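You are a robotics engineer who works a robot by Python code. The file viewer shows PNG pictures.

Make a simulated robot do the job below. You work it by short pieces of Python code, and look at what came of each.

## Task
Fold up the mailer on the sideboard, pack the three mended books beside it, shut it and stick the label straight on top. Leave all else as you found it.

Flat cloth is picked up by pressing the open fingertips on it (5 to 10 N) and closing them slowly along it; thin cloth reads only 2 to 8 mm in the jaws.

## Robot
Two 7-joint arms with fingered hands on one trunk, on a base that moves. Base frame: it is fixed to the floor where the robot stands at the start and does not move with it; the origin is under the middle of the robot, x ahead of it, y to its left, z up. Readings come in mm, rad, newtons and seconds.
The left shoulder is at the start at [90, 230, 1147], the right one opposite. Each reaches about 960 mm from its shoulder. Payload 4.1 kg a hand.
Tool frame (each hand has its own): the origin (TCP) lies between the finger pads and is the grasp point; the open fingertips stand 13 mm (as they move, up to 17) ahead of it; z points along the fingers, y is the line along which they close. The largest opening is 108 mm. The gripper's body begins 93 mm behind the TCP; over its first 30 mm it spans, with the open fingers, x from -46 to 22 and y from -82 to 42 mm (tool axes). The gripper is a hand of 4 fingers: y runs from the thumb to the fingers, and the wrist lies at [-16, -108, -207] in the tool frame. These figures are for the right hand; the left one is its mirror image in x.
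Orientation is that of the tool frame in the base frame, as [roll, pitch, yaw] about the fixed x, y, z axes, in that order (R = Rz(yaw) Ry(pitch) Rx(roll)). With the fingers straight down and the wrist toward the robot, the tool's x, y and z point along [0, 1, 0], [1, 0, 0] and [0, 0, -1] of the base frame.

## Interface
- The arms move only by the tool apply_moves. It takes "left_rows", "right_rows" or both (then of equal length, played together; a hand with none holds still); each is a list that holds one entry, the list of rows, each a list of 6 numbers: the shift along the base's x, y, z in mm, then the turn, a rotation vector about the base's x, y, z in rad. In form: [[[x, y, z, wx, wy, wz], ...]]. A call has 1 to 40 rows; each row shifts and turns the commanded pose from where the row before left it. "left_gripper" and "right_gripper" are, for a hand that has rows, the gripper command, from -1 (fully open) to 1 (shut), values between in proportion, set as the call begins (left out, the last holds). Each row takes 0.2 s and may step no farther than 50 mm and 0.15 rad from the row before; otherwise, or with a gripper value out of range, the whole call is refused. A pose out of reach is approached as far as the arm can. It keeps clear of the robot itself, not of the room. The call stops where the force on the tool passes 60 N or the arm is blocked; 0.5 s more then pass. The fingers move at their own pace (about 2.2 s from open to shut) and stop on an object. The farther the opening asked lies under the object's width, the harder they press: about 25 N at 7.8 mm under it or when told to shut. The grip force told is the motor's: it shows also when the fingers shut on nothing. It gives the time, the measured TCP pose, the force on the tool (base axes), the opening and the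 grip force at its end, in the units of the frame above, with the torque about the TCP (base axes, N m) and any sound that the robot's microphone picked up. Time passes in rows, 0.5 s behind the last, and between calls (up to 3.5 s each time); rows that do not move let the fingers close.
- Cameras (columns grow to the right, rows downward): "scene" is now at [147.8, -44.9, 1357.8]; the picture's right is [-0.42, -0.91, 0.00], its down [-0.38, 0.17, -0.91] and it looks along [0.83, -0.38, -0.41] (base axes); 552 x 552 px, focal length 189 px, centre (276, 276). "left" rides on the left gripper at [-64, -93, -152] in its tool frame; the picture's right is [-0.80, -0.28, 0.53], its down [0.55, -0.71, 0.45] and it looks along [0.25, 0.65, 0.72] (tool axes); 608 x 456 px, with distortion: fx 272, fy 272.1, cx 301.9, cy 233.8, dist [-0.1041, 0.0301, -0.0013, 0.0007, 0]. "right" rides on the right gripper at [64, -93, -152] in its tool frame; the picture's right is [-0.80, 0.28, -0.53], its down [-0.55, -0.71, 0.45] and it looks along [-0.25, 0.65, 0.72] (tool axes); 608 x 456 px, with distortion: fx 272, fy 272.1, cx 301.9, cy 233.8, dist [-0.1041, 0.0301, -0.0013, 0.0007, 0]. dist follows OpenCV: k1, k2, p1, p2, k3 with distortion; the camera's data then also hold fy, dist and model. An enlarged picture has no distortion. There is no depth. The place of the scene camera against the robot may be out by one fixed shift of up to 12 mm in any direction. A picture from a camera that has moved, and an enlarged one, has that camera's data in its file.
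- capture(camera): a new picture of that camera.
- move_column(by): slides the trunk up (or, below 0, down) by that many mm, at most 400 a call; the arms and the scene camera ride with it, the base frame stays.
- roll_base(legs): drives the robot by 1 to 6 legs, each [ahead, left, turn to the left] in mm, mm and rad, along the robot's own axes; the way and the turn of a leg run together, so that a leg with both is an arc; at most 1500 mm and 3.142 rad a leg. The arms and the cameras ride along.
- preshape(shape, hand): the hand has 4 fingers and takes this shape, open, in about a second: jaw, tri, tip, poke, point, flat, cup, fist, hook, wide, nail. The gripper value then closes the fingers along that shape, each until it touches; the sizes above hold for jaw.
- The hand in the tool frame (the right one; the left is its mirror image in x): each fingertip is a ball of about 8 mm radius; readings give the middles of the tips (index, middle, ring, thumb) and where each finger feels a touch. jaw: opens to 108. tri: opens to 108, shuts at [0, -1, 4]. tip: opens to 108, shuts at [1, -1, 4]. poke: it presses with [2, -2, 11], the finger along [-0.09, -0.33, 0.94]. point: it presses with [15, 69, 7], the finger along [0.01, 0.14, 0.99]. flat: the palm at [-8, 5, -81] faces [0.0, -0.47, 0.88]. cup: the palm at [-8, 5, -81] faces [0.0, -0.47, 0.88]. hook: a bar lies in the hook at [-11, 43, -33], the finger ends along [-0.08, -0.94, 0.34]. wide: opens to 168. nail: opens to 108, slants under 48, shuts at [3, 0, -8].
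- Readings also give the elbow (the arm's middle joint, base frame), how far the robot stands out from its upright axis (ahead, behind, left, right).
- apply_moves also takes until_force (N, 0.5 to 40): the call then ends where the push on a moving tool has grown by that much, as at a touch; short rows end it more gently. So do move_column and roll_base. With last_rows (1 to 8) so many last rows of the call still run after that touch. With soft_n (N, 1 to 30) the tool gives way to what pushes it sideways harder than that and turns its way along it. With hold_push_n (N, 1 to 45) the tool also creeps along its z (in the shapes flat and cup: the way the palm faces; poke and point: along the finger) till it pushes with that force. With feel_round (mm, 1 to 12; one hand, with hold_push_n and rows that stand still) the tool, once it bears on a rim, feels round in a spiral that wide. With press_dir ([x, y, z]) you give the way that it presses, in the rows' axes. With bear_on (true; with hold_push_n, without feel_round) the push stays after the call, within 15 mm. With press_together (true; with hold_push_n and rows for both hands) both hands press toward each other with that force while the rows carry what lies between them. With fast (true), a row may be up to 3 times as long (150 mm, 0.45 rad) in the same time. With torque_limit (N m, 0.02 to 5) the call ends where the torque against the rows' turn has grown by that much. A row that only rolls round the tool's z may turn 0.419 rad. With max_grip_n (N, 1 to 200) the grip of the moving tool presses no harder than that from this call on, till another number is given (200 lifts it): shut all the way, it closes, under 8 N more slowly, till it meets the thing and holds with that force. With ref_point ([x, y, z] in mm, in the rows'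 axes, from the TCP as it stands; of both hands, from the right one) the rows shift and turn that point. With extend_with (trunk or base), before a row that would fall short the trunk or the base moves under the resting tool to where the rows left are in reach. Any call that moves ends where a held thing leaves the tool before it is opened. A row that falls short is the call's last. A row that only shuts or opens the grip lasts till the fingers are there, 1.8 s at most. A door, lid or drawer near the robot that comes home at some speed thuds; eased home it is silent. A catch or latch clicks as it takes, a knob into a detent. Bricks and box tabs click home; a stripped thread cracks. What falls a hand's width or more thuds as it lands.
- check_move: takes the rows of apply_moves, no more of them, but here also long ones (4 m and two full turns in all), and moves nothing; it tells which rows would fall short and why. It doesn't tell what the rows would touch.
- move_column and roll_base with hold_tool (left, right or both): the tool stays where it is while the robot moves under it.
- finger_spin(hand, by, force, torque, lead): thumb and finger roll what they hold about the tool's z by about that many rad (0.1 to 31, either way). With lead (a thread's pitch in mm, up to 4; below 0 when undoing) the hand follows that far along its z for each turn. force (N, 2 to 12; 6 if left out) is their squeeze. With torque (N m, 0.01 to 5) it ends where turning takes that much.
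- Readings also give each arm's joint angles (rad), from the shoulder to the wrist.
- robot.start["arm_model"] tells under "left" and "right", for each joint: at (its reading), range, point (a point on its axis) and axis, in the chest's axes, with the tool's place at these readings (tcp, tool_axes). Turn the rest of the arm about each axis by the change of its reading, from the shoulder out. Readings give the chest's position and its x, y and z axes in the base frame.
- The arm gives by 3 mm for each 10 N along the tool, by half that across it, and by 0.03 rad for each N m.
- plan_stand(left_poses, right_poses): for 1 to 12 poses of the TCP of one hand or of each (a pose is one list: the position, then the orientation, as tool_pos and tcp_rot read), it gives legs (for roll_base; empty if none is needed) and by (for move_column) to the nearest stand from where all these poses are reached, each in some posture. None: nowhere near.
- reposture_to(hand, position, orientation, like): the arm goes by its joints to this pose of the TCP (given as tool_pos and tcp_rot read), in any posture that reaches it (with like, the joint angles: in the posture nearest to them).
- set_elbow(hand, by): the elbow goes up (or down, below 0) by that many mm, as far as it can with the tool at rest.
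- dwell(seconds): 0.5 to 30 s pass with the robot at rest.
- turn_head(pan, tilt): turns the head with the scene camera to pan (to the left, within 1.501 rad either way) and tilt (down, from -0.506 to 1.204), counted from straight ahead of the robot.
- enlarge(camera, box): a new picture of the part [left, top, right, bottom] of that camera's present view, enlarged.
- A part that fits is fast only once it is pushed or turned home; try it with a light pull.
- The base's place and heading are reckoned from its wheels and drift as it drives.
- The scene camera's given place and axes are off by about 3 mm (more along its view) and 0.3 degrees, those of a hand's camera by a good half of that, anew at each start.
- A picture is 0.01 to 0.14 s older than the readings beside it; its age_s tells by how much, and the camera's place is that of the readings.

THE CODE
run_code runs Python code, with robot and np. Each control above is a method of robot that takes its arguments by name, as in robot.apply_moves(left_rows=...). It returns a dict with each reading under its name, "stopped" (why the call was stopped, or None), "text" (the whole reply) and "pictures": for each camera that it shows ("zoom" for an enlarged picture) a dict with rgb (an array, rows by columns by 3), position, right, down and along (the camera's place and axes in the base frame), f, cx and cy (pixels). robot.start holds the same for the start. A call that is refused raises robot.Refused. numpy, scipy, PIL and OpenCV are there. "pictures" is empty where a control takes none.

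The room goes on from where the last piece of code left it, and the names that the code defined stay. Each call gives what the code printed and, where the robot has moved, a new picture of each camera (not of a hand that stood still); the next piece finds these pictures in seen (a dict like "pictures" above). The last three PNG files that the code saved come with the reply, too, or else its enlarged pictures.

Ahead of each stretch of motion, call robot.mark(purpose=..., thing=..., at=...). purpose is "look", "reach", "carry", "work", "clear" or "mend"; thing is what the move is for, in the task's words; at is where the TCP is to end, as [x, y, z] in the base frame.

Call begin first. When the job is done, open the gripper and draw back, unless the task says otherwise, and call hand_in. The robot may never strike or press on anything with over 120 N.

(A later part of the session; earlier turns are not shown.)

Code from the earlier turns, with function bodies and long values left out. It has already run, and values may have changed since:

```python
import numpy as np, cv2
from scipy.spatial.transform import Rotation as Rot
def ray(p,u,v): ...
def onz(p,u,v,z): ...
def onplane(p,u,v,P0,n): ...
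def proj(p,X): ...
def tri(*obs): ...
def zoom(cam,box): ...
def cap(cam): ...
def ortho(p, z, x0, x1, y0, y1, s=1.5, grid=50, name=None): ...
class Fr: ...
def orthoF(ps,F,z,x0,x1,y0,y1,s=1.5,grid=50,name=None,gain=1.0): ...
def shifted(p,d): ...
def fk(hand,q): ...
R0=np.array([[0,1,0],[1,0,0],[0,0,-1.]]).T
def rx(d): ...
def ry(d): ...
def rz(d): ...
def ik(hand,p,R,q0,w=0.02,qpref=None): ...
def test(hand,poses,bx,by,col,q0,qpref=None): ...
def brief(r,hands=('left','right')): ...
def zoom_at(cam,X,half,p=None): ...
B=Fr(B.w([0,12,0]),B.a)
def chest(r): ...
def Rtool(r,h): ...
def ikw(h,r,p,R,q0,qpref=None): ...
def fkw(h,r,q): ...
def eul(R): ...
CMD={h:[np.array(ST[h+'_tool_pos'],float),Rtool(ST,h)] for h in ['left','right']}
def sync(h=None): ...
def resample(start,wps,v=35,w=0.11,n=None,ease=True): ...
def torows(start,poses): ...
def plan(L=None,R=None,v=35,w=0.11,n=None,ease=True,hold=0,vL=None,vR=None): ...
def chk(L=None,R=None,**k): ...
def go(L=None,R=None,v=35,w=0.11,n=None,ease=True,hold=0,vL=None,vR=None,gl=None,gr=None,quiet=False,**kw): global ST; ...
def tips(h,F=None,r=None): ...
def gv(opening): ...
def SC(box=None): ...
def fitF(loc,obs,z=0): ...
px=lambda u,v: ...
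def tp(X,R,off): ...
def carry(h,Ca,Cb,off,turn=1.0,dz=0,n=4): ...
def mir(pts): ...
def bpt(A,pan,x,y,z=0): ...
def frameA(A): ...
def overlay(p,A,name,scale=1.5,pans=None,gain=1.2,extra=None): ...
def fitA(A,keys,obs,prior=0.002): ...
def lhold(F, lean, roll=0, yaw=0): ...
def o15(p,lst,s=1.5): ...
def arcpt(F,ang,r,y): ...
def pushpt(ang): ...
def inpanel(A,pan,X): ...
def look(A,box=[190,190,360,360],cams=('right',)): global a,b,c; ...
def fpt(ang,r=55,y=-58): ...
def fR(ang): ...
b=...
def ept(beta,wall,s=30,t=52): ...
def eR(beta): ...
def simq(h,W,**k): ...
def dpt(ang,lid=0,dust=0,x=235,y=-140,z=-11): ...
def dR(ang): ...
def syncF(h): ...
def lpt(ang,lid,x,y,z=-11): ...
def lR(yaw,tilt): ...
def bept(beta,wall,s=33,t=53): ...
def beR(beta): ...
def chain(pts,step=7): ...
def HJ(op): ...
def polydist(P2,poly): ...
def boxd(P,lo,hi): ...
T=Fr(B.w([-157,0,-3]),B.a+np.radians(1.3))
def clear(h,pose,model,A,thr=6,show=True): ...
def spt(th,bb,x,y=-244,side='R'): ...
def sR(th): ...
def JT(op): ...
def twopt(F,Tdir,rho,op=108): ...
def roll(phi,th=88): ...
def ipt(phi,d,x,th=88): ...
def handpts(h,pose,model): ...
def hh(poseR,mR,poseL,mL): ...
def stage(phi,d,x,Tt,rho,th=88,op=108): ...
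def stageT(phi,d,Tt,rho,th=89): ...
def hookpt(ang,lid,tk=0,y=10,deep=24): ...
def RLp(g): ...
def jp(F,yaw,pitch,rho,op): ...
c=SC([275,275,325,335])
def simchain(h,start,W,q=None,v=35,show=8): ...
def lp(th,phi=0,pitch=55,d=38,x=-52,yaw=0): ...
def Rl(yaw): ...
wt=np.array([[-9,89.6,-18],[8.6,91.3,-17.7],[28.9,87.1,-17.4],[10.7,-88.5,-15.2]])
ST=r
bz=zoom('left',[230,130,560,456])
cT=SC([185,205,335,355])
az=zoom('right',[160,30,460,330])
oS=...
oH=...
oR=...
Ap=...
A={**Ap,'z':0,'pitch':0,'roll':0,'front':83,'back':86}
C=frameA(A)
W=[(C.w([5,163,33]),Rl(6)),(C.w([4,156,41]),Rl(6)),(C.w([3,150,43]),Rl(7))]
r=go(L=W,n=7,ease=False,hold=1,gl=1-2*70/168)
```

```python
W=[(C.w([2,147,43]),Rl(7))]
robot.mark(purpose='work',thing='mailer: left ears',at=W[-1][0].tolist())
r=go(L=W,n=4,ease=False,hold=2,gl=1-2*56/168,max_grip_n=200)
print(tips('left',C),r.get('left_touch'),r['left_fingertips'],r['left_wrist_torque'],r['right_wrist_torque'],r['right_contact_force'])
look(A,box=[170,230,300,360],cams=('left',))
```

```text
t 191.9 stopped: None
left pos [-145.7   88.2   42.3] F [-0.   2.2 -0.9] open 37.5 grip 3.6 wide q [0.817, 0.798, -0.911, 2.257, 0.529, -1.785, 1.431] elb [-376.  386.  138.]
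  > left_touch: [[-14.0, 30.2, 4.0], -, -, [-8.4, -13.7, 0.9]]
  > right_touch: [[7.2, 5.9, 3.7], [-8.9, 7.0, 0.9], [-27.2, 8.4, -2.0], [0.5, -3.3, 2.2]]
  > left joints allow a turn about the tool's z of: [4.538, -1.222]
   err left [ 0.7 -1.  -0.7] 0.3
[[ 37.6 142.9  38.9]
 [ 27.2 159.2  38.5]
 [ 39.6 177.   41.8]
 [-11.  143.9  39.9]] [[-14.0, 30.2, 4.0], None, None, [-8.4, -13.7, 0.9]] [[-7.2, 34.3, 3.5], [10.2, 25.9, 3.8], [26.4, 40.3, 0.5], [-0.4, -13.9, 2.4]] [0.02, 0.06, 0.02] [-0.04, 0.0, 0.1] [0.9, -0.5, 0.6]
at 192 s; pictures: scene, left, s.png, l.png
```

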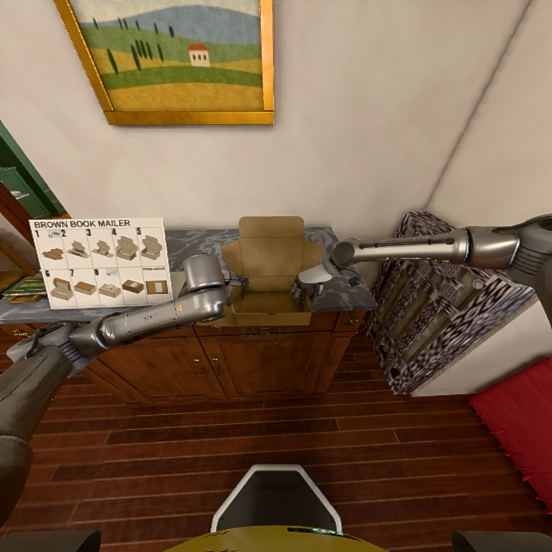

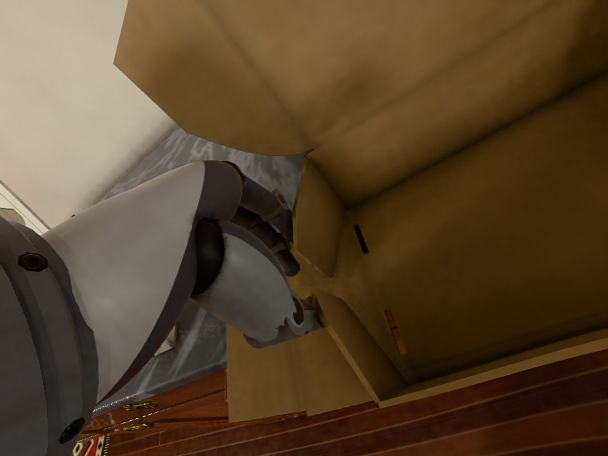

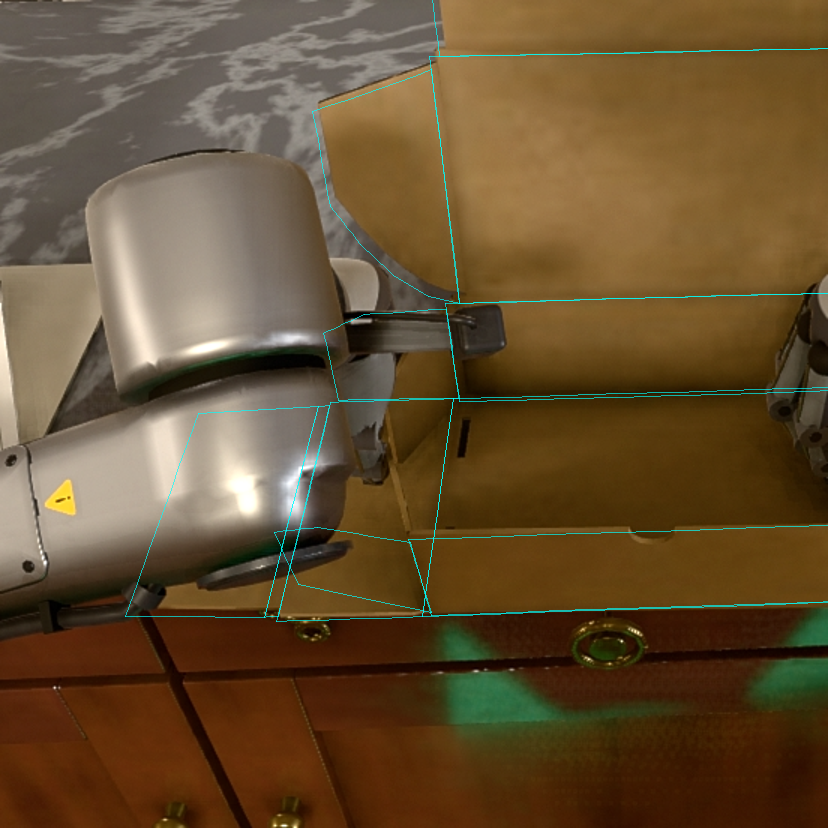

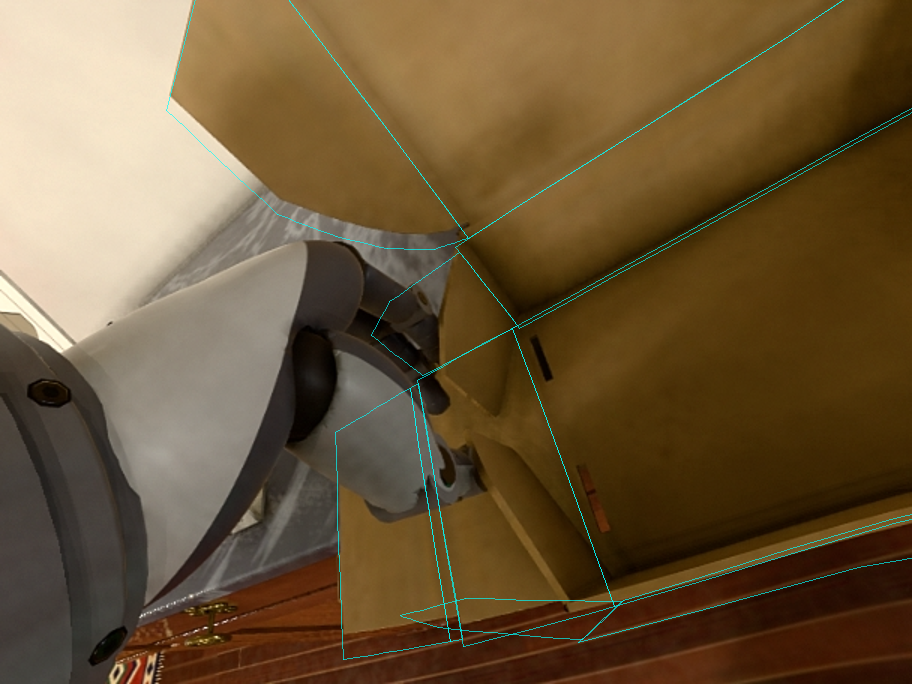

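```python
W=[(C.w([0,143,43]),Rl(7)),(C.w([2,120,45]),Rl(8)),(C.w([3,96,46]),Rl(9))]
robot.mark(purpose='work',thing='mailer: left ears',at=W[-1][0].tolist())
r=go(L=W,v=[3,9,8],gl=1-2*61/168)
print(tips('left',C),r.get('left_touch'),r['left_fingertips'],r['left_wrist_torque'],r['right_wrist_torque'],r['right_contact_force'])
look(A,box=[190,230,320,360],cams=('left',))
```

```text
t 194.5 stopped: None
left pos [-144.3   37.4   45.5] F [ 0.5  1.2 -0.1] open 52.5 grip 1.8 wide q [0.881, 0.661, -0.96, 2.203, 0.496, -1.887, 1.504] elb [-351.  338.  133.]
  > left_touch: [[-18.0, 47.0, -27.0], -, -, [-4.0, -50.2, -25.9]]
  > right_touch: [[8.0, 6.0, 1.9], [-8.7, 6.9, 1.5], [-27.0, 7.1, -0.7], [0.3, -3.6, 1.5]]
  > left joints allow a turn about the tool's z of: [4.538, -1.222]
   err left [-0.2 -0.8 -0.5] 0.2
[[ 38.9  92.6  40.6]
 [ 38.  110.5  41.7]
 [ 37.5 129.1  45.2]
 [-29.7  93.1  42.6]] [[-18.0, 47.0, -27.0], None, None, [-4.0, -50.2, -25.9]] [[-8.1, 35.2, 5.0], [9.7, 37.1, 3.9], [28.2, 39.5, 0.4], [3.0, -32.4, 2.8]] [-0.03, 0.0, -0.02] [0.03, 0.02, 0.04] [0.3, -1.8, 0.4]
at 195 s; pictures: scene, left, s.png, l.png
```

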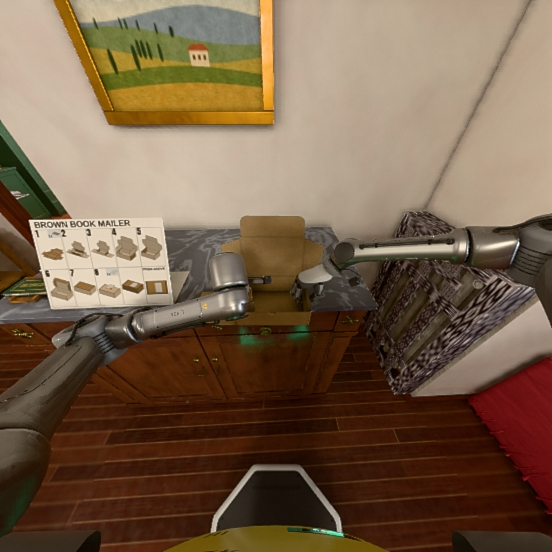

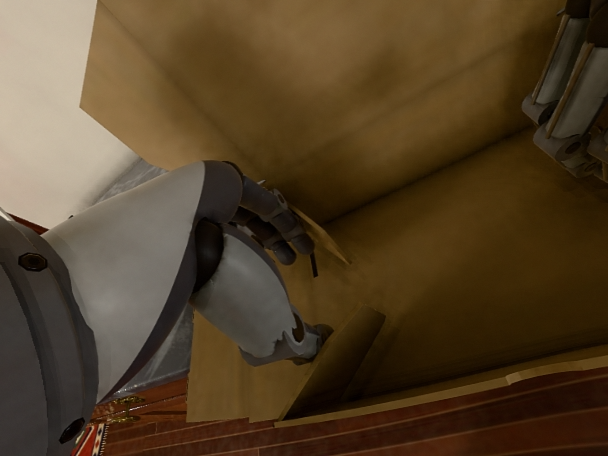

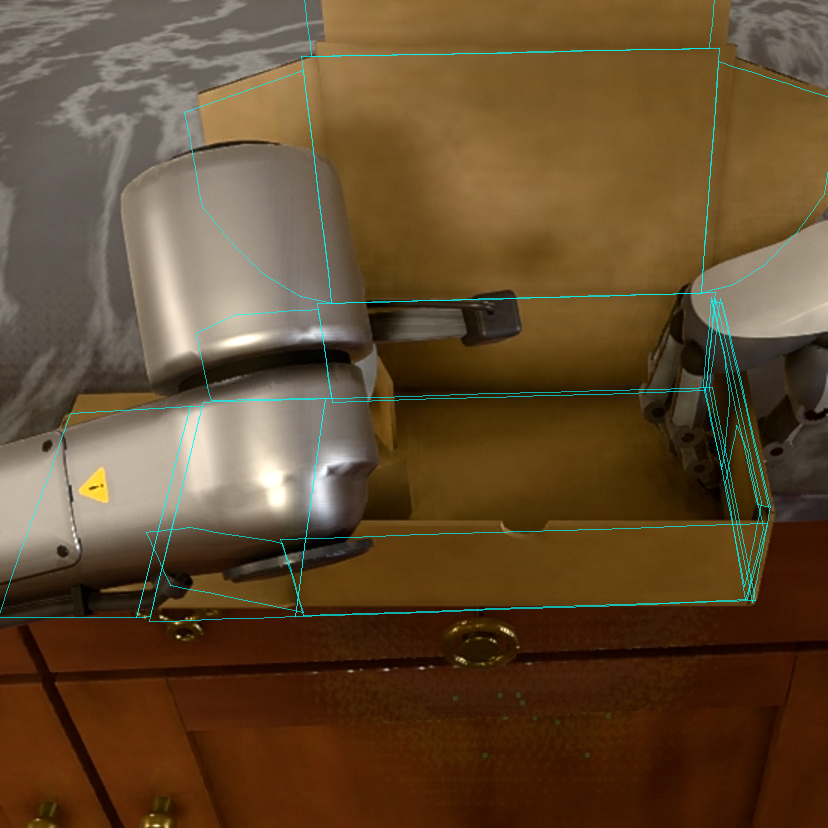

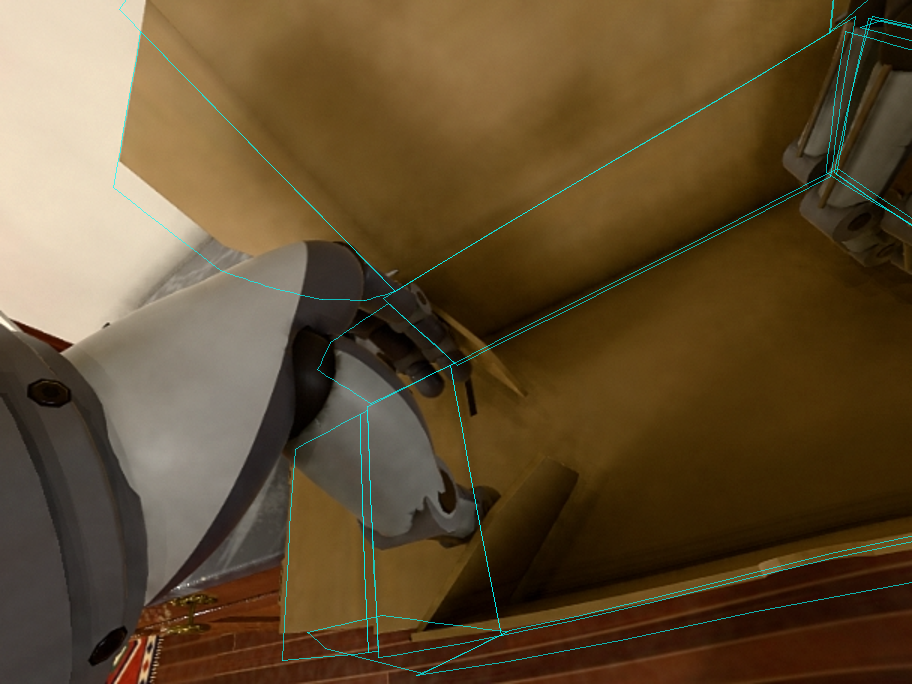

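```python
W=[(C.w([4,74,48]),Rl(9))]
robot.mark(purpose='work',thing='mailer: left ears',at=W[-1][0].tolist())
r=go(L=W,n=5,ease=False,hold=1,gl=1-2*82/168,until_force=5)
print(tips('left',C),r.get('left_touch'),r['left_fingertips'],r['left_wrist_torque'],r['right_wrist_torque'],r['right_contact_force'])
bz=zoom('left',[200,150,500,456]); overlay(bz,A,'l.png',pans=[],gain=2.2)
az=zoom('right',[160,30,460,330]); overlay(az,A,'s.png',pans=[],gain=1.8)
```

```text
t 196.5 stopped: None
left pos [-143.5   16.5   48. ] F [-0.4  0.1  0.1] open 68.9 grip 2.0 wide q [0.951, 0.646, -1.03, 2.18, 0.531, -1.883, 1.576] elb [-335.  326.  148.]
  > left_touch: [[-15.7, 52.9, -12.9], -, -, [2.3, -52.8, -17.1]]
  > right_touch: [[9.2, 6.8, 3.5], [-9.6, 7.0, 1.3], [-25.9, 6.7, -1.3], [1.5, -3.3, 0.9]]
  > left joints allow a turn about the tool's z of: [4.538, -1.222]
   err left [-1.   0.2  0. ] 0.2
[[ 46.   72.4  43.7]
 [ 47.   91.7  43.7]
 [ 47.3 110.2  48. ]
 [-34.9  72.2  43.9]] [[-15.7, 52.9, -12.9], None, None, [2.3, -52.8, -17.1]] [[-8.5, 42.1, 4.4], [10.4, 46.1, 4.5], [28.6, 49.3, 0.2], [3.9, -37.8, 4.0]] [0.03, 0.03, 0.02] [0.0, -0.02, 0.03] [0.3, -0.1, 0.0]
at 197 s; pictures: scene, left, l.png, s.png
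```

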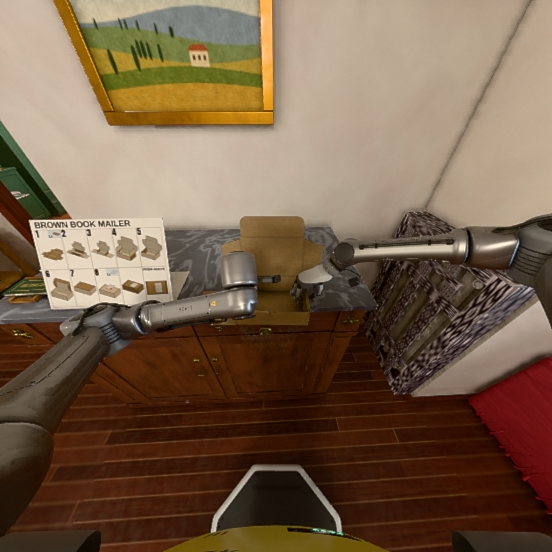

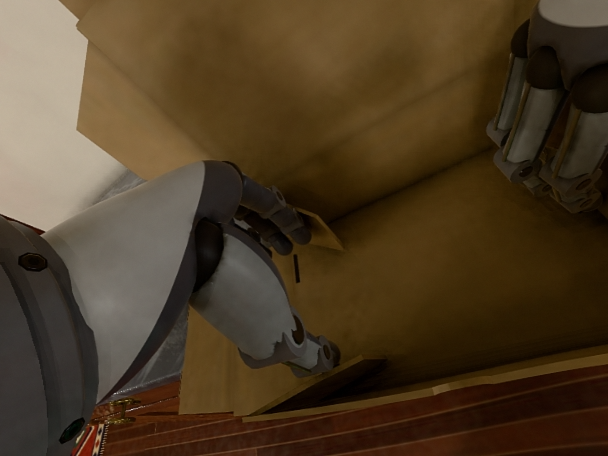

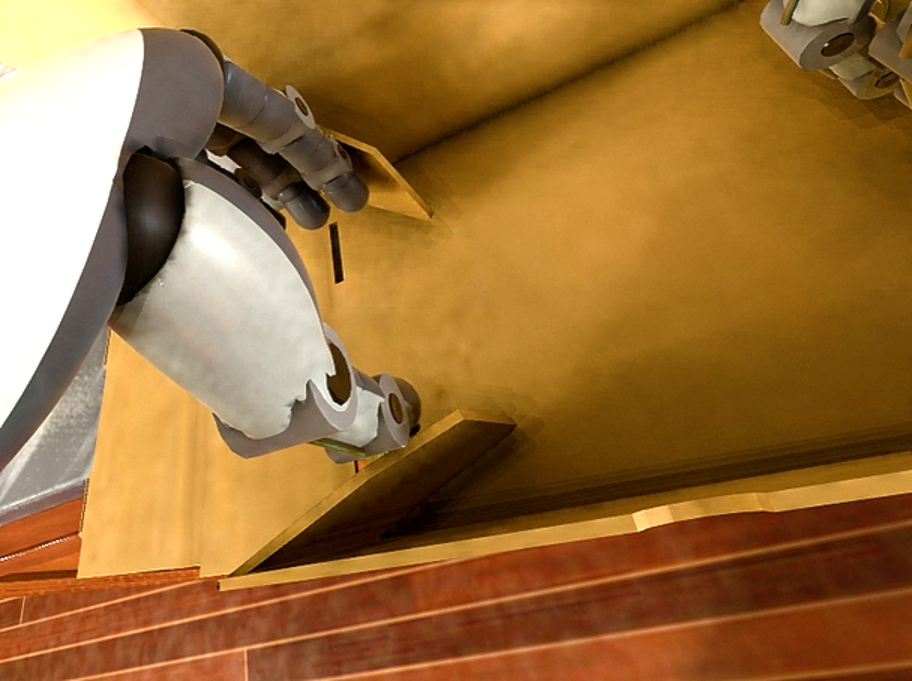

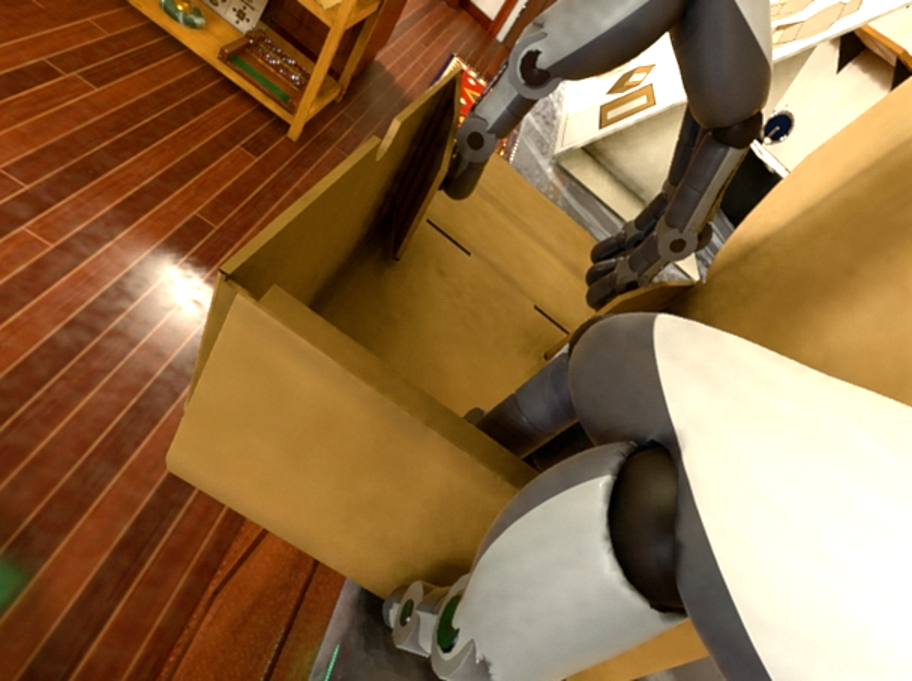

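```python
W=[(C.w([4,72,50]),Rl(7))]
robot.mark(purpose='work',thing='mailer: left ears',at=W[-1][0].tolist())
r=go(L=W,n=2,ease=False,hold=2,gl=1-2*116/168)
print(tips('left',C),r.get('left_touch'),r['left_fingertips'],r['left_wrist_torque'],r['right_wrist_torque'],r['right_contact_force'])
bz=zoom('left',[200,150,500,456]); overlay(bz,A,'l.png',pans=[],gain=2.2)
az=zoom('right',[160,30,460,330]); overlay(az,A,'s.png',pans=[],gain=1.8)
```

```text
t 198.4 stopped: None
left pos [-142.    15.7   49.7] F [ 1.6  0.7 -0.1] open 115.5 grip 0.1 wide q [0.956, 0.651, -1.026, 2.178, 0.541, -1.861, 1.545] elb [-336.  329.  152.]
  > left_touch: [[-12.7, 71.7, 6.5], [6.6, 80.5, -14.5], -, [3.6, -73.5, -2.3]]
  > right_touch: [[9.3, 6.8, 3.3], [-10.4, 6.6, 1.0], [-25.5, 7.6, -1.1], [1.2, -1.9, 2.0]]
  > left joints allow a turn about the tool's z of: [4.538, -1.222]
   err left [ 0.5  1.4 -0.3] 0.1
[[ 70.1  73.9  47.7]
 [ 68.1  90.3  48.3]
 [ 67.3 109.7  51.5]
 [-61.   73.2  49.9]] [[-12.7, 71.7, 6.5], [6.6, 80.5, -14.5], None, [3.6, -73.5, -2.3]] [[-7.5, 65.1, 1.9], [9.0, 65.2, 1.3], [28.4, 66.7, -1.8], [7.8, -65.1, -0.1]] [0.03, -0.02, 0.1] [0.01, 0.01, 0.1] [-1.4, -0.6, 0.0]
at 198 s; pictures: scene, left, l.png, s.png
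```

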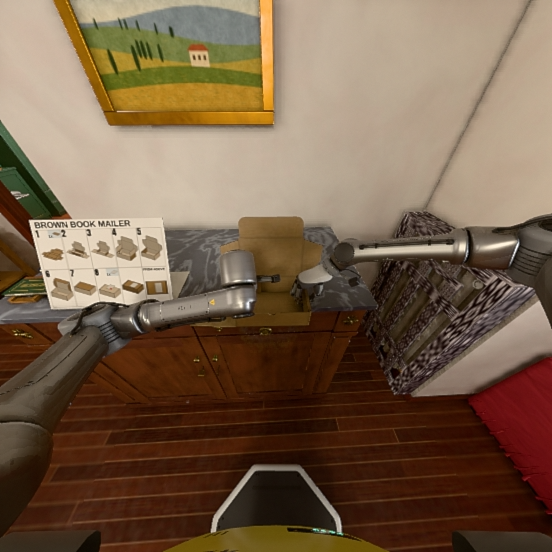

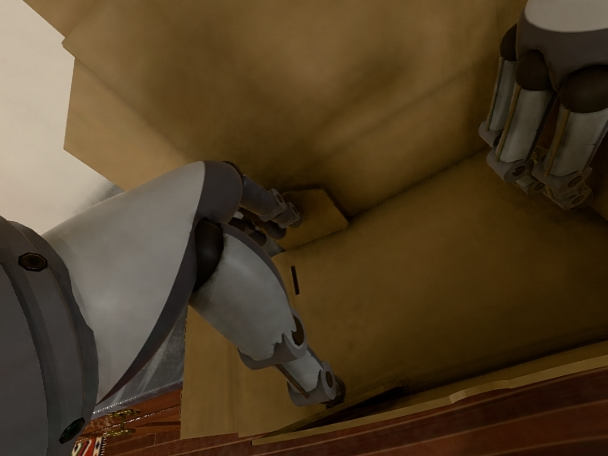

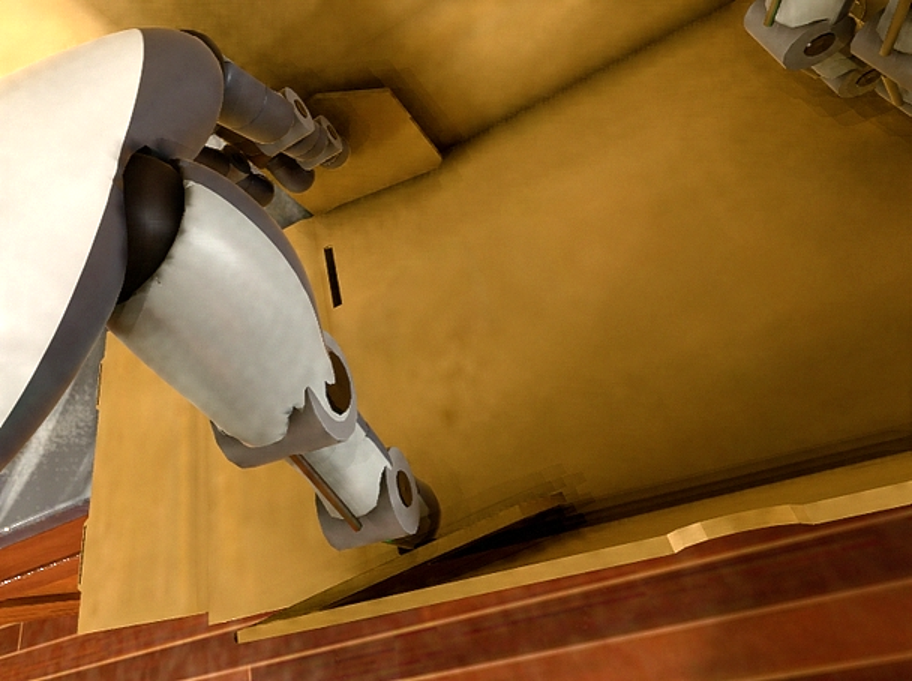

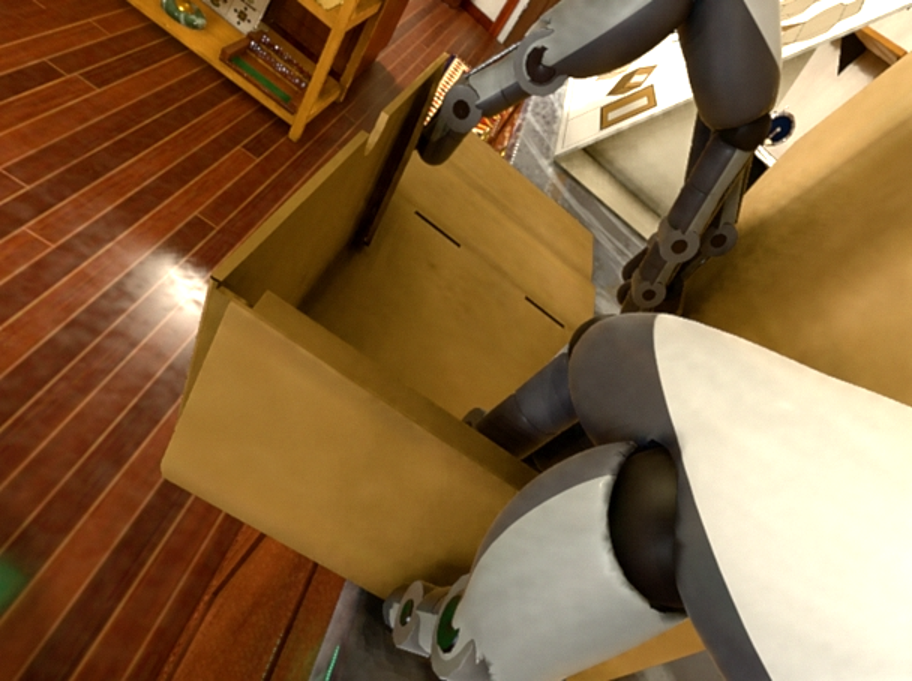

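```python
A.update(earFL=85,earBL=85,yaw=0.9,x=-143);C=frameA(A)
def Rp(pitch,yaw=0,roll=0): return C.R@rx(roll)@rz(yaw)@ry(-pitch)@R0
W=[(C.w([3,150,52]),Rl(5)),(C.w([-8,212,66]),Rp(12)),(C.w([-60,240,62]),Rp(40)),(C.w([-100,238,36]),Rp(56)),(C.w([-108,232,0]),Rp(58))]
q=simchain('left',CMD['left'],W,v=30)
for p in resample(CMD['left'],W,30)[4:]: clear('left',p,HJ(40),A,thr=8)
chk(L=W,v=30)
```

```text
[0.94, 0.69, -1.01, 2.19, 0.55, -1.83, 1.52] 0.0 elb [-190.  403.  152.] wr [-108.   90.  257.]
[0.9, 0.76, -0.98, 2.22, 0.56, -1.78, 1.48] 0.0 elb [-205.  432.  156.] wr [-107.  122.  258.]
[0.87, 0.84, -0.95, 2.25, 0.58, -1.72, 1.43] 0.0 elb [-222.  460.  162.] wr [-106.  153.  259.]
[0.8, 0.94, -0.93, 2.32, 0.49, -1.64, 1.39] 0.0 elb [-249.  492.  166.] wr [-128.  186.  255.]
[0.72, 1.03, -0.91, 2.38, 0.39, -1.53, 1.36] 0.0 elb [-282.  524.  171.] wr [-151.  219.  248.]
[0.63, 1.07, -0.92, 2.43, 0.21, -1.47, 1.38] 0.0 elb [-308.  539.  164.] wr [-180.  233.  233.]
[0.54, 1.09, -0.94, 2.46, 0.01, -1.43, 1.41] 0.0 elb [-333.  548.  151.] wr [-209.  239.  213.]
[0.45, 1.1, -0.96, 2.47, -0.2, -1.38, 1.45] 0.0 elb [-359.  555.  139.] wr [-236.  245.  191.]
[0.35, 1.1, -0.97, 2.46, -0.41, -1.33, 1.5] 0.0 elb [-385.  560.  129.] wr [-260.  252.  168.]
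[0.26, 1.1, -0.98, 2.43, -0.62, -1.27, 1.57] 0.0 elb [-412.  564.  118.] wr [-283.  256.  141.]
[0.18, 1.08, -1.0, 2.38, -0.86, -1.23, 1.66] 0.0 elb [-436.  562.  105.] wr [-307.  255.  106.]
[0.11, 1.06, -1.03, 2.31, -1.08, -1.22, 1.78] 0.0 elb [-456.  560.   95.] wr [-327.  254.   71.]
[0.08, 1.03, -1.06, 2.22, -1.22, -1.22, 1.87] 0.0 elb [-465.  554.   83.] wr [-337.  251.   36.]
[0.07, 1.01, -1.07, 2.18, -1.27, -1.22, 1.91] 0.0 elb [-469.  549.   76.] wr [-341.  248.   18.]
[0.07, 1.01, -1.07, 2.18, -1.27, -1.22, 1.91] 0.0 elb [-469.  549.   76.] wr [-341.  248.   18.]
[ -7. 205.  64.] []
[-17. 217.  65.] []
[-28. 223.  64.] []
[-40. 229.  64.] []
[-52. 236.  63.] []
[-65. 240.  59.] []
[-80. 239.  49.] []
[-96. 238.  39.] []
[-105.  234.   14.] []
[-108.  232.    0.] []
14 rows; every row is in reach
left fingertips at the last pose, as now bent (base frame): [[453.0, -140.0, 1067.0], [447.0, -123.0, 1067.0], [439.0, -107.0, 1070.0], [382.0, -148.0, 958.0]]
at 198 s; pictures: scene
```

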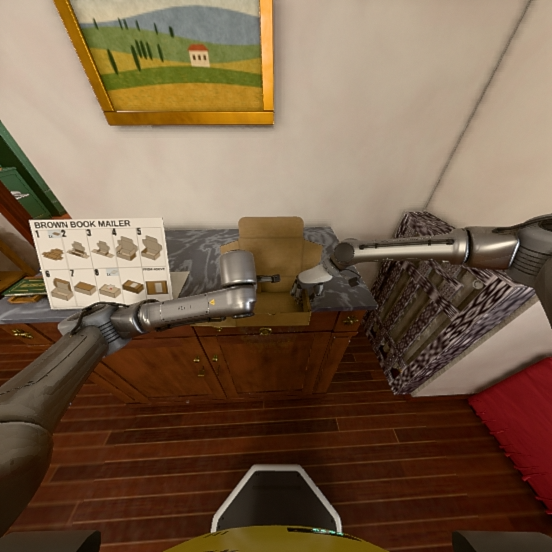

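```python
def go2(h,W,v=30,w=0.11,g=None,**kw):
    """one path; carries on if the call ends only because a touch was lost"""
    global ST
    ps=resample(CMD[h],W,v,w)
    if g is not None: kw[h+'_gripper']=float(g)
    for k in range(3):
        r=robot.apply_moves(**{h+'_rows':[torows(CMD[h],ps)]},**kw);ST=r
        if not r['stopped']: CMD[h]=list(ps[-1]);break
        sync(h);print('STOP',r['stopped'])
        if 'left the tool' not in r['stopped']: break
        i=int(np.argmin([np.linalg.norm(p-CMD[h][0])+200*np.linalg.norm(Rot.from_matrix(R@CMD[h][1].T).as_rotvec()) for p,R in ps]))
        rest=ps[i+1:] or ps[-1:]
        ps=resample(CMD[h],rest,max(v) if hasattr(v,'__len__') else v,w)
    brief(r,(h,));print('   err',((np.array(r[h+'_tool_pos'])-W[-1][0])@B.R).round(1));return r
robot.mark(purpose='reach',thing='mailer: left side wall',at=W[-1][0].tolist())
r=go2('left',W,v=[20,30,30,30,25],g=1-2*40/168)
print(tips('left',C),r['left_fingertips'])
look(A,box=[170,230,300,360],cams=('left',))
az=zoom('right',[160,30,460,330]); overlay(az,A,'r.png',pans=[],gain=1.8)
```

```text
t 202.1 stopped: None
left pos [-253.9  171.    -0.9] F [0.9 0.  1.1] open 41.1 grip 0.1 wide q [0.052, 0.993, -1.047, 2.18, -1.276, -1.204, 1.894] elb [-627.  479.   68.]
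  > right_touch: [[9.2, 7.4, 4.0], [-8.8, 7.3, 2.3], [-26.7, 8.0, -0.5], [0.8, -1.3, 1.2]]
  > left joints allow a turn about the tool's z of: [2.618, -2.269]
   err [ 0.7 -1.5 -0.9]
[[ -89.7  221.3   19.7]
 [ -89.2  240.5   19.7]
 [ -92.3  258.5   23.5]
 [-119.9  232.1  -26.1]] [[-9.2, 26.8, 3.9], [10.0, 27.1, 4.4], [28.0, 28.7, -0.3], [1.7, -28.1, 2.7]]
at 202 s; pictures: scene, left, s.png, l.png, r.png
```

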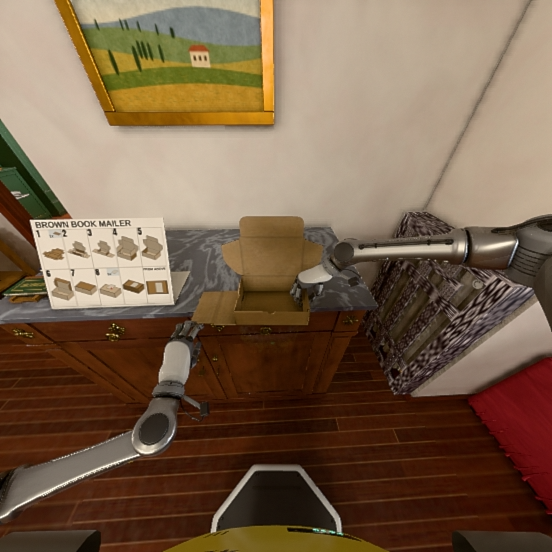

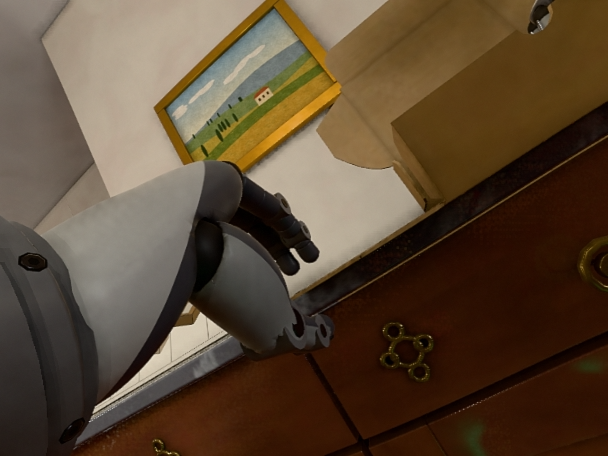

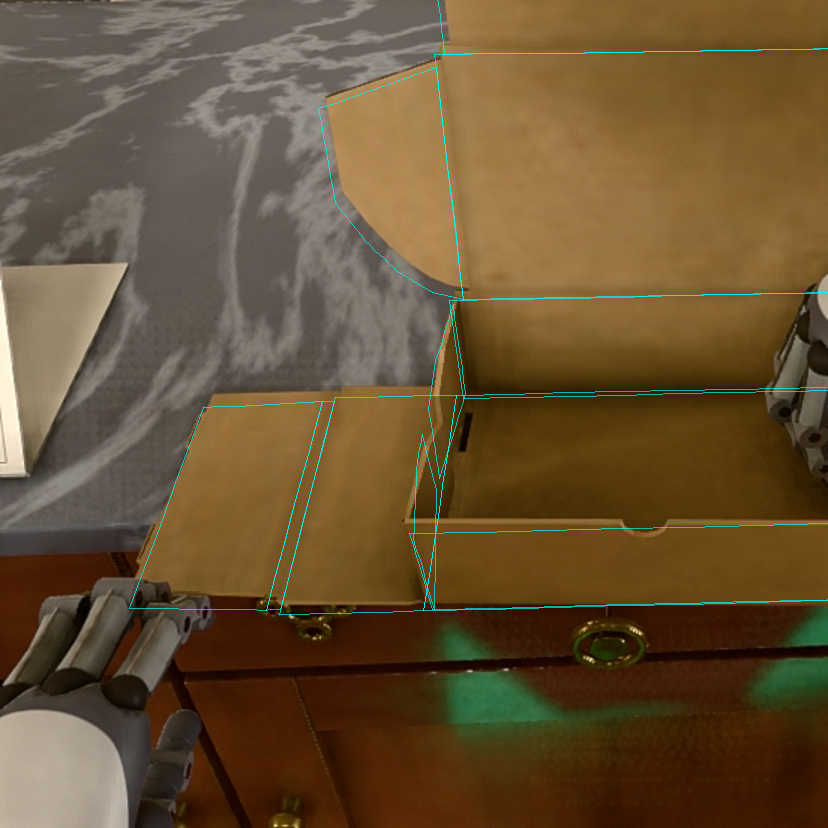

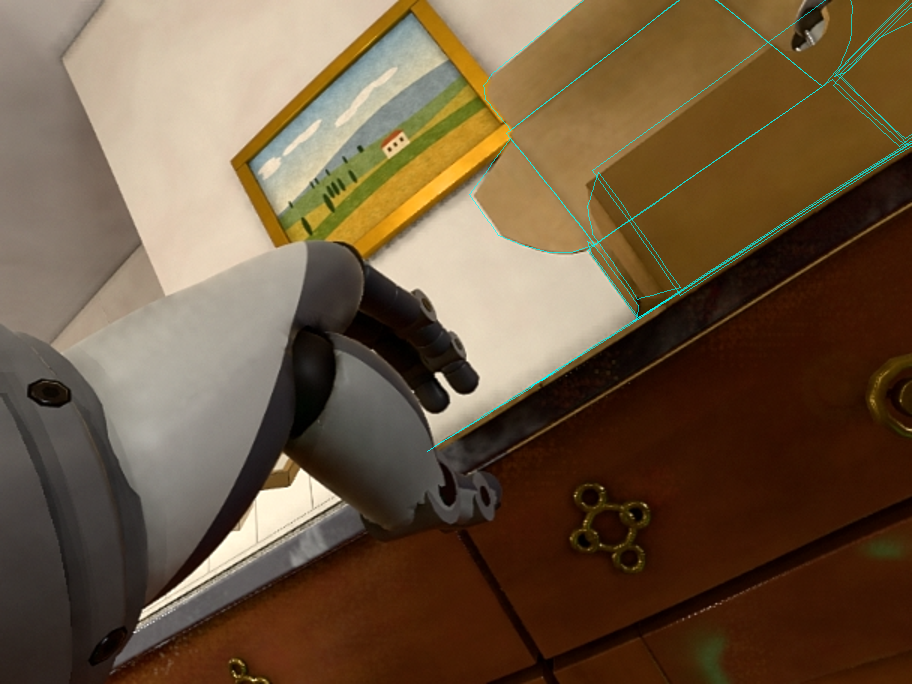

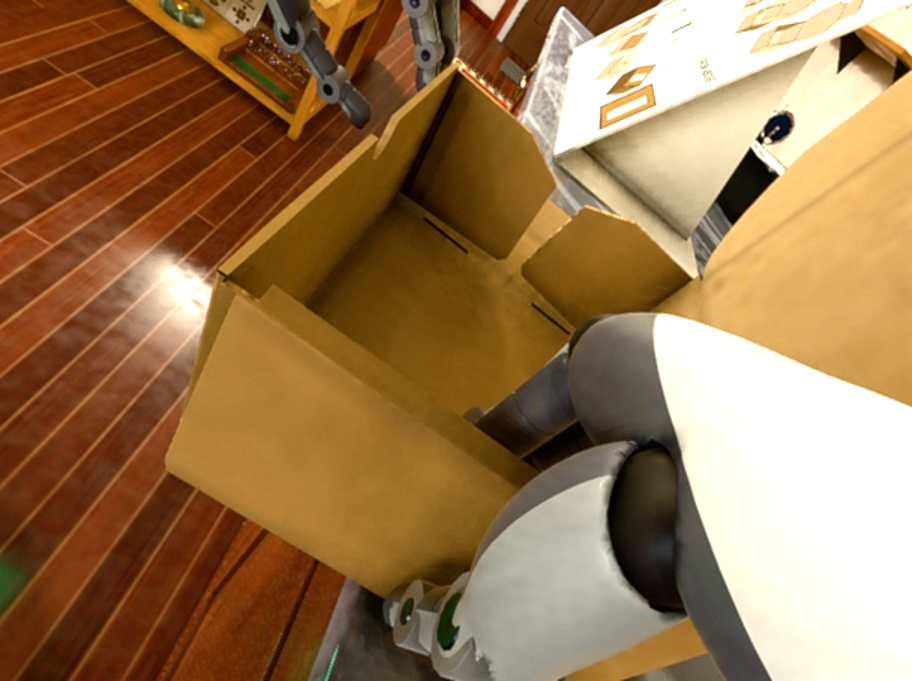

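```python
oS=o15(c,[(212,395,'inL',(71,267)),(344,387,'outL',(77,190)),(470,413,'base',(56,109.4)),(464,452,'base',(25,109.4)),(405,522,'front',(-150,113)),(326,98,'dustL',(269,168)),(439,42,'lid',(298,105)),(277,602,'outL',(-77,190))])
oR=o15(az,[(424,218,'base',(-56,109.4)),(466,251,'base',(-25,109.4)),(532,302,'base',(25,109.4)),(570,334,'base',(56,109.4)),(167,467,'base',(-77,-118.5,-1.5)),(221,270,'front',(-150,-113)),(458,64,'front',(-150,113)),(555,187,'earFL',(-131,185)),(503,259,'earFL',(-80,185)),(522,270,'earBL',(80,185)),(583,208,'earBL',(131,185)),(696,279,'back',(151,113))])
Ap=fitA(A,['x','y','yaw','front','back','lid','earFL','earBL','z','pitch','roll'],oS+oR)
A=fitA(A,['x','y','yaw','front','back','lid','earFL','earBL'],oS+oR);C=frameA(A)
print(tips('left',C));print(tips('right',C),C.l(ST['right_tool_pos']))
print([C.l(bpt(A,*k)).round(1) for k in (('earFL',-80,185,-3),('earBL',80,185,-3))])
for y in (-117,0,117,230,267): 
    xs=np.linspace(-60,60,121); d=[T.l(C.w([x,y,0]))[0] for x in xs]; print(y,np.interp(0,d,xs).round(1))
overlay(b,A,'l.png',gain=1.6);overlay(az,A,'r.png',gain=1.6)
```

```text
{'x': -139.0, 'y': -56.7, 'yaw': -1.3, 'front': 84.2, 'back': 83.5, 'lid': -3.2, 'earFL': 90.2, 'earBL': 87.9, 'z': -0.7, 'pitch': 0.3, 'roll': -0.7} res [1.5 0.9 0.6 1.3 1.1 1.  1.4 1.  0.3 0.9 1.2 0.2 1.  1.6 0.2 2.1 1.1 2.2 1.6 2.1]
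{'x': -139.4, 'y': -57.3, 'yaw': -1.0, 'front': 84.1, 'back': 83.7, 'lid': -1.1, 'earFL': 93.2, 'earBL': 90.7} res [1.2 1.3 1.  1.4 1.5 1.5 2.8 1.8 1.4 1.  0.3 1.3 2.  1.3 1.9 2.4 1.2 2.3 2.  3.3]
[[-100.6  217.7   19.7]
 [-100.7  236.9   19.7]
 [-104.4  254.8   23.5]
 [-131.1  227.5  -26.1]]
[[  -0.3 -102.3    9. ]
 [  18.3 -101.7   11.1]
 [  36.2 -101.2   13.8]
 [   8.1 -122.6    9.5]] [   9.2 -114.8   12.5]
[array([ -5.7, 110.5,   8.9]), array([  5.8, 113.6,   9.4])]
-117 -11.6
0 -16.3
117 -21.0
230 -25.5
267 -27.0
at 202 s; pictures: l.png, r.png
```

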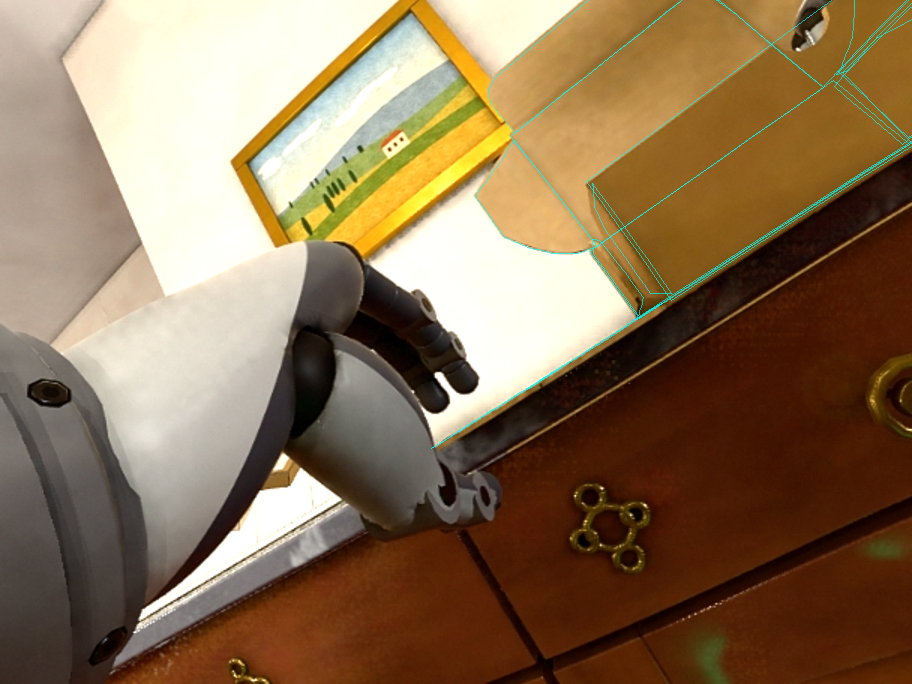

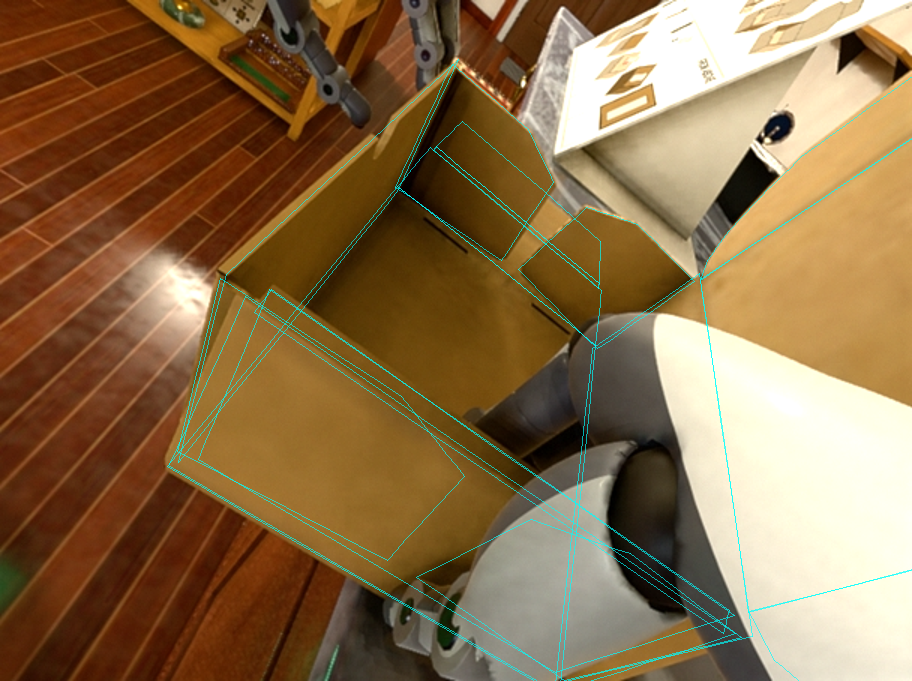

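```python
A.update(earFL=90,earBL=89,x=-139.2,y=-57,yaw=-1.1);C=frameA(A)
sync('right')
RH=C.R@rx(-5)@rz(90)@R0
print(np.degrees(Rot.from_matrix(C.R.T@CMD['right'][1]@(rz(90)@R0).T).as_rotvec()))
pH=tp(C.w([4,-21,13]),RH,[9,61,4])
WR=[(CMD['right'][0]+C.R@[0,2,4],CMD['right'][1]),pH]
clear('right',pH,HJ(108),A,thr=10)
TL=np.array([1.7,-28.1,2.7])
def rollL(th,phi): return {'outL':th,'stripL':phi*0.45,'inL':phi*0.55}
def thp(th,phi=0,d=40,x=-52,off=-12.5,roll=None):
    a_={**A,**rollL(th,phi)}
    return tp(bpt(a_,'inL',x,197+d,off),Rp(58,0,th if roll is None else roll),TL)
WL=[thp(0,off=-20)]
arc=[(0,0,40,0),(10,0,40,10),(22,0,41,21),(35,0,42,33),(50,0,43,47),(65,0,44,61),(78,0,46,73),(90,0,48,82),(91,15,50,87),(91,30,52,90),(91,45,54,92)]
for th,ph,d,ro in arc:
    p=thp(th,ph,d,roll=ro);clear('left',p,HJ(41),{**A,**rollL(th,ph)},thr=7);print('   hh',hh(pH,HJ(108),p,HJ(41)))
q=simchain('left',CMD['left'],WL+[thp(th,ph,d,roll=ro) for th,ph,d,ro in arc],v=20)
```

```text
[ 3.2  0.5 -0.5]
[ 13. -81.  22.] [('index', 'base', 5), ('index', 'table', 8), ('middle', 'base', 5), ('middle', 'table', 8), ('ring', 'base', 9), ('thumb', 'outR', 9), ('thumb', 'stripR', 9)]
[-39. 235.  13.] [('thumb', 'inL', -1)]
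   hh 229.0
[-39. 231.  33.] [('thumb', 'inL', -1)]
   hh 219.0
[-39. 223.  57.] [('thumb', 'inL', -1)]
   hh 206.0
[-39. 208.  80.] [('thumb', 'inL', -1)]
   hh 187.0
[-39. 185. 102.] [('thumb', 'inL', -1)]
   hh 163.0
[-39. 156. 117.] [('thumb', 'inL', -1)]
   hh 134.0
[-39. 129. 125.] [('thumb', 'inL', -1)]
   hh 108.0
[-39. 103. 128.] [('thumb', 'inL', -1)]
   hh 84.0
[-39.  86. 129.] [('thumb', 'inL', -1)]
   hh 71.0
[-39.  71. 127.] [('thumb', 'inL', -1)]
   hh 59.0
[-39.  57. 121.] [('thumb', 'inL', -1)]
   hh 47.0
[0.07, 1.0, -1.04, 2.17, -1.25, -1.19, 1.9] 0.0 elb [-490.  531.   70.] wr [-343.  237.   18.]
[0.15, 1.0, -1.01, 2.1, -1.19, -1.13, 1.92] 0.0 elb [-466.  530.   75.] wr [-304.  245.   21.]
[0.21, 1.0, -0.99, 2.07, -1.13, -1.08, 1.92] 0.0 elb [-446.  530.   81.] wr [-272.  251.   31.]
[0.27, 1.02, -1.03, 2.15, -1.05, -1.12, 1.64] 0.0 elb [-427.  533.   93.] wr [-272.  241.   60.]
[0.35, 1.02, -1.09, 2.22, -0.98, -1.18, 1.34] 0.0 elb [-404.  530.  101.] wr [-272.  225.   88.]
[0.45, 0.99, -1.15, 2.28, -0.9, -1.26, 1.04] 0.0 elb [-374.  519.  104.] wr [-272.  202.  111.]
[0.55, 0.94, -1.22, 2.31, -0.84, -1.35, 0.76] 0.0 elb [-341.  501.  103.] wr [-272.  175.  129.]
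[0.65, 0.86, -1.3, 2.32, -0.79, -1.45, 0.5] 0.0 elb [-306.  474.  102.] wr [-272.  144.  141.]
[0.74, 0.77, -1.37, 2.31, -0.75, -1.55, 0.26] 0.0 elb [-272.  441.  101.] wr [-272.  110.  146.]
[0.82, 0.66, -1.44, 2.26, -0.71, -1.65, 0.04] 0.0 elb [-240.  397.  100.] wr [-272.   68.  146.]
[0.85, 0.57, -1.48, 2.2, -0.71, -1.69, -0.03] 0.0 elb [-227.  367.   94.] wr [-272.   38.  136.]
[0.85, 0.57, -1.48, 2.2, -0.71, -1.69, -0.03] 0.0 elb [-227.  367.   94.] wr [-272.   38.  136.]
at 202 s; pictures: none, as the robot has not moved
```

```python
sync('left')
WL=[thp(0,off=-21)]
robot.mark(purpose='reach',thing='mailer: floor and left side wall',at=pH[0].tolist())
WR=[(CMD['right'][0]+C.R@[0,1.5,1],CMD['right'][1]),(CMD['right'][0]+C.R@[1,10,7],CMD['right'][1]),pH]
psR=[WR[0]]+resample(WR[0],WR[1:],v=4,n=8)
psL=resample(CMD['left'],WL,n=9)
r=robot.apply_moves(left_rows=[torows(CMD['left'],psL)],right_rows=[torows(CMD['right'],psR)],right_gripper=-1.0,max_grip_n=200);ST=r
if r['stopped']: sync()
else: CMD['left']=list(psL[-1]);CMD['right']=list(psR[-1])
brief(r);print(tips('right',C),tips('left',C))
if not r['stopped']:
    robot.mark(purpose='work',thing='mailer: hold the floor down',at=(pH[0]-[0,0,6]).tolist())
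    r=go(R=[(pH[0]-np.array([0,0,4.]),RH)],n=1,hold=3,hold_push_n=20,press_dir=[0,0,-1],bear_on=True)
    print(tips('right',C))
look(A,box=[185,230,335,380],cams=('right','left'))
```

```text
t 204.4 stopped: None
left pos [-173.   180.8    1.7] F [0.4 0.2 0.4] open 41.1 grip 0.1 wide q [0.199, 1.002, -0.997, 2.04, -1.162, -1.077, 1.969] elb [-578.  477.   80.]
right pos [-126.8 -138.3   23. ] F [-0.2 -0.3 -0.2] open 103.3 grip 0.0 jaw q [1.595, 0.873, -1.688, 1.806, 1.969, -0.675, -0.543] elb [-314. -472.  383.]
  > left joints allow a turn about the tool's z of: [2.269, -2.443]
  > right joints allow a turn about the tool's z of: [0.175, -2.793]
[[   5.   -21.    13.7]
 [  24.   -19.1   14.1]
 [  41.1  -18.9   16.3]
 [  20.7 -141.9   26.4]] [[-20.9 228.   22.4]
 [-20.4 247.2  22.4]
 [-23.6 265.2  26.2]
 [-50.9 238.7 -23.6]]
t 205.7 stopped: None
right pos [-125.6 -135.6   12.9] F [-2.  -1.8 18.4] open 102.1 grip 0.1 jaw q [1.559, 0.874, -1.672, 1.799, 1.962, -0.648, -0.571] elb [-316. -476.  370.]
  > right_touch: [-, [-10.1, 63.4, 12.5], -, -]
  > right joints allow a turn about the tool's z of: [0.175, -2.793]
   err right [ 2.2  3.  -5.4] 2.0
[[   6.   -16.4    6.8]
 [  25.   -17.5    6.8]
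 [  42.1  -16.     8.8]
 [  23.6 -139.3   14.7]]
at 206 s; pictures: scene, right, left, s.png, r.png, l.png
```

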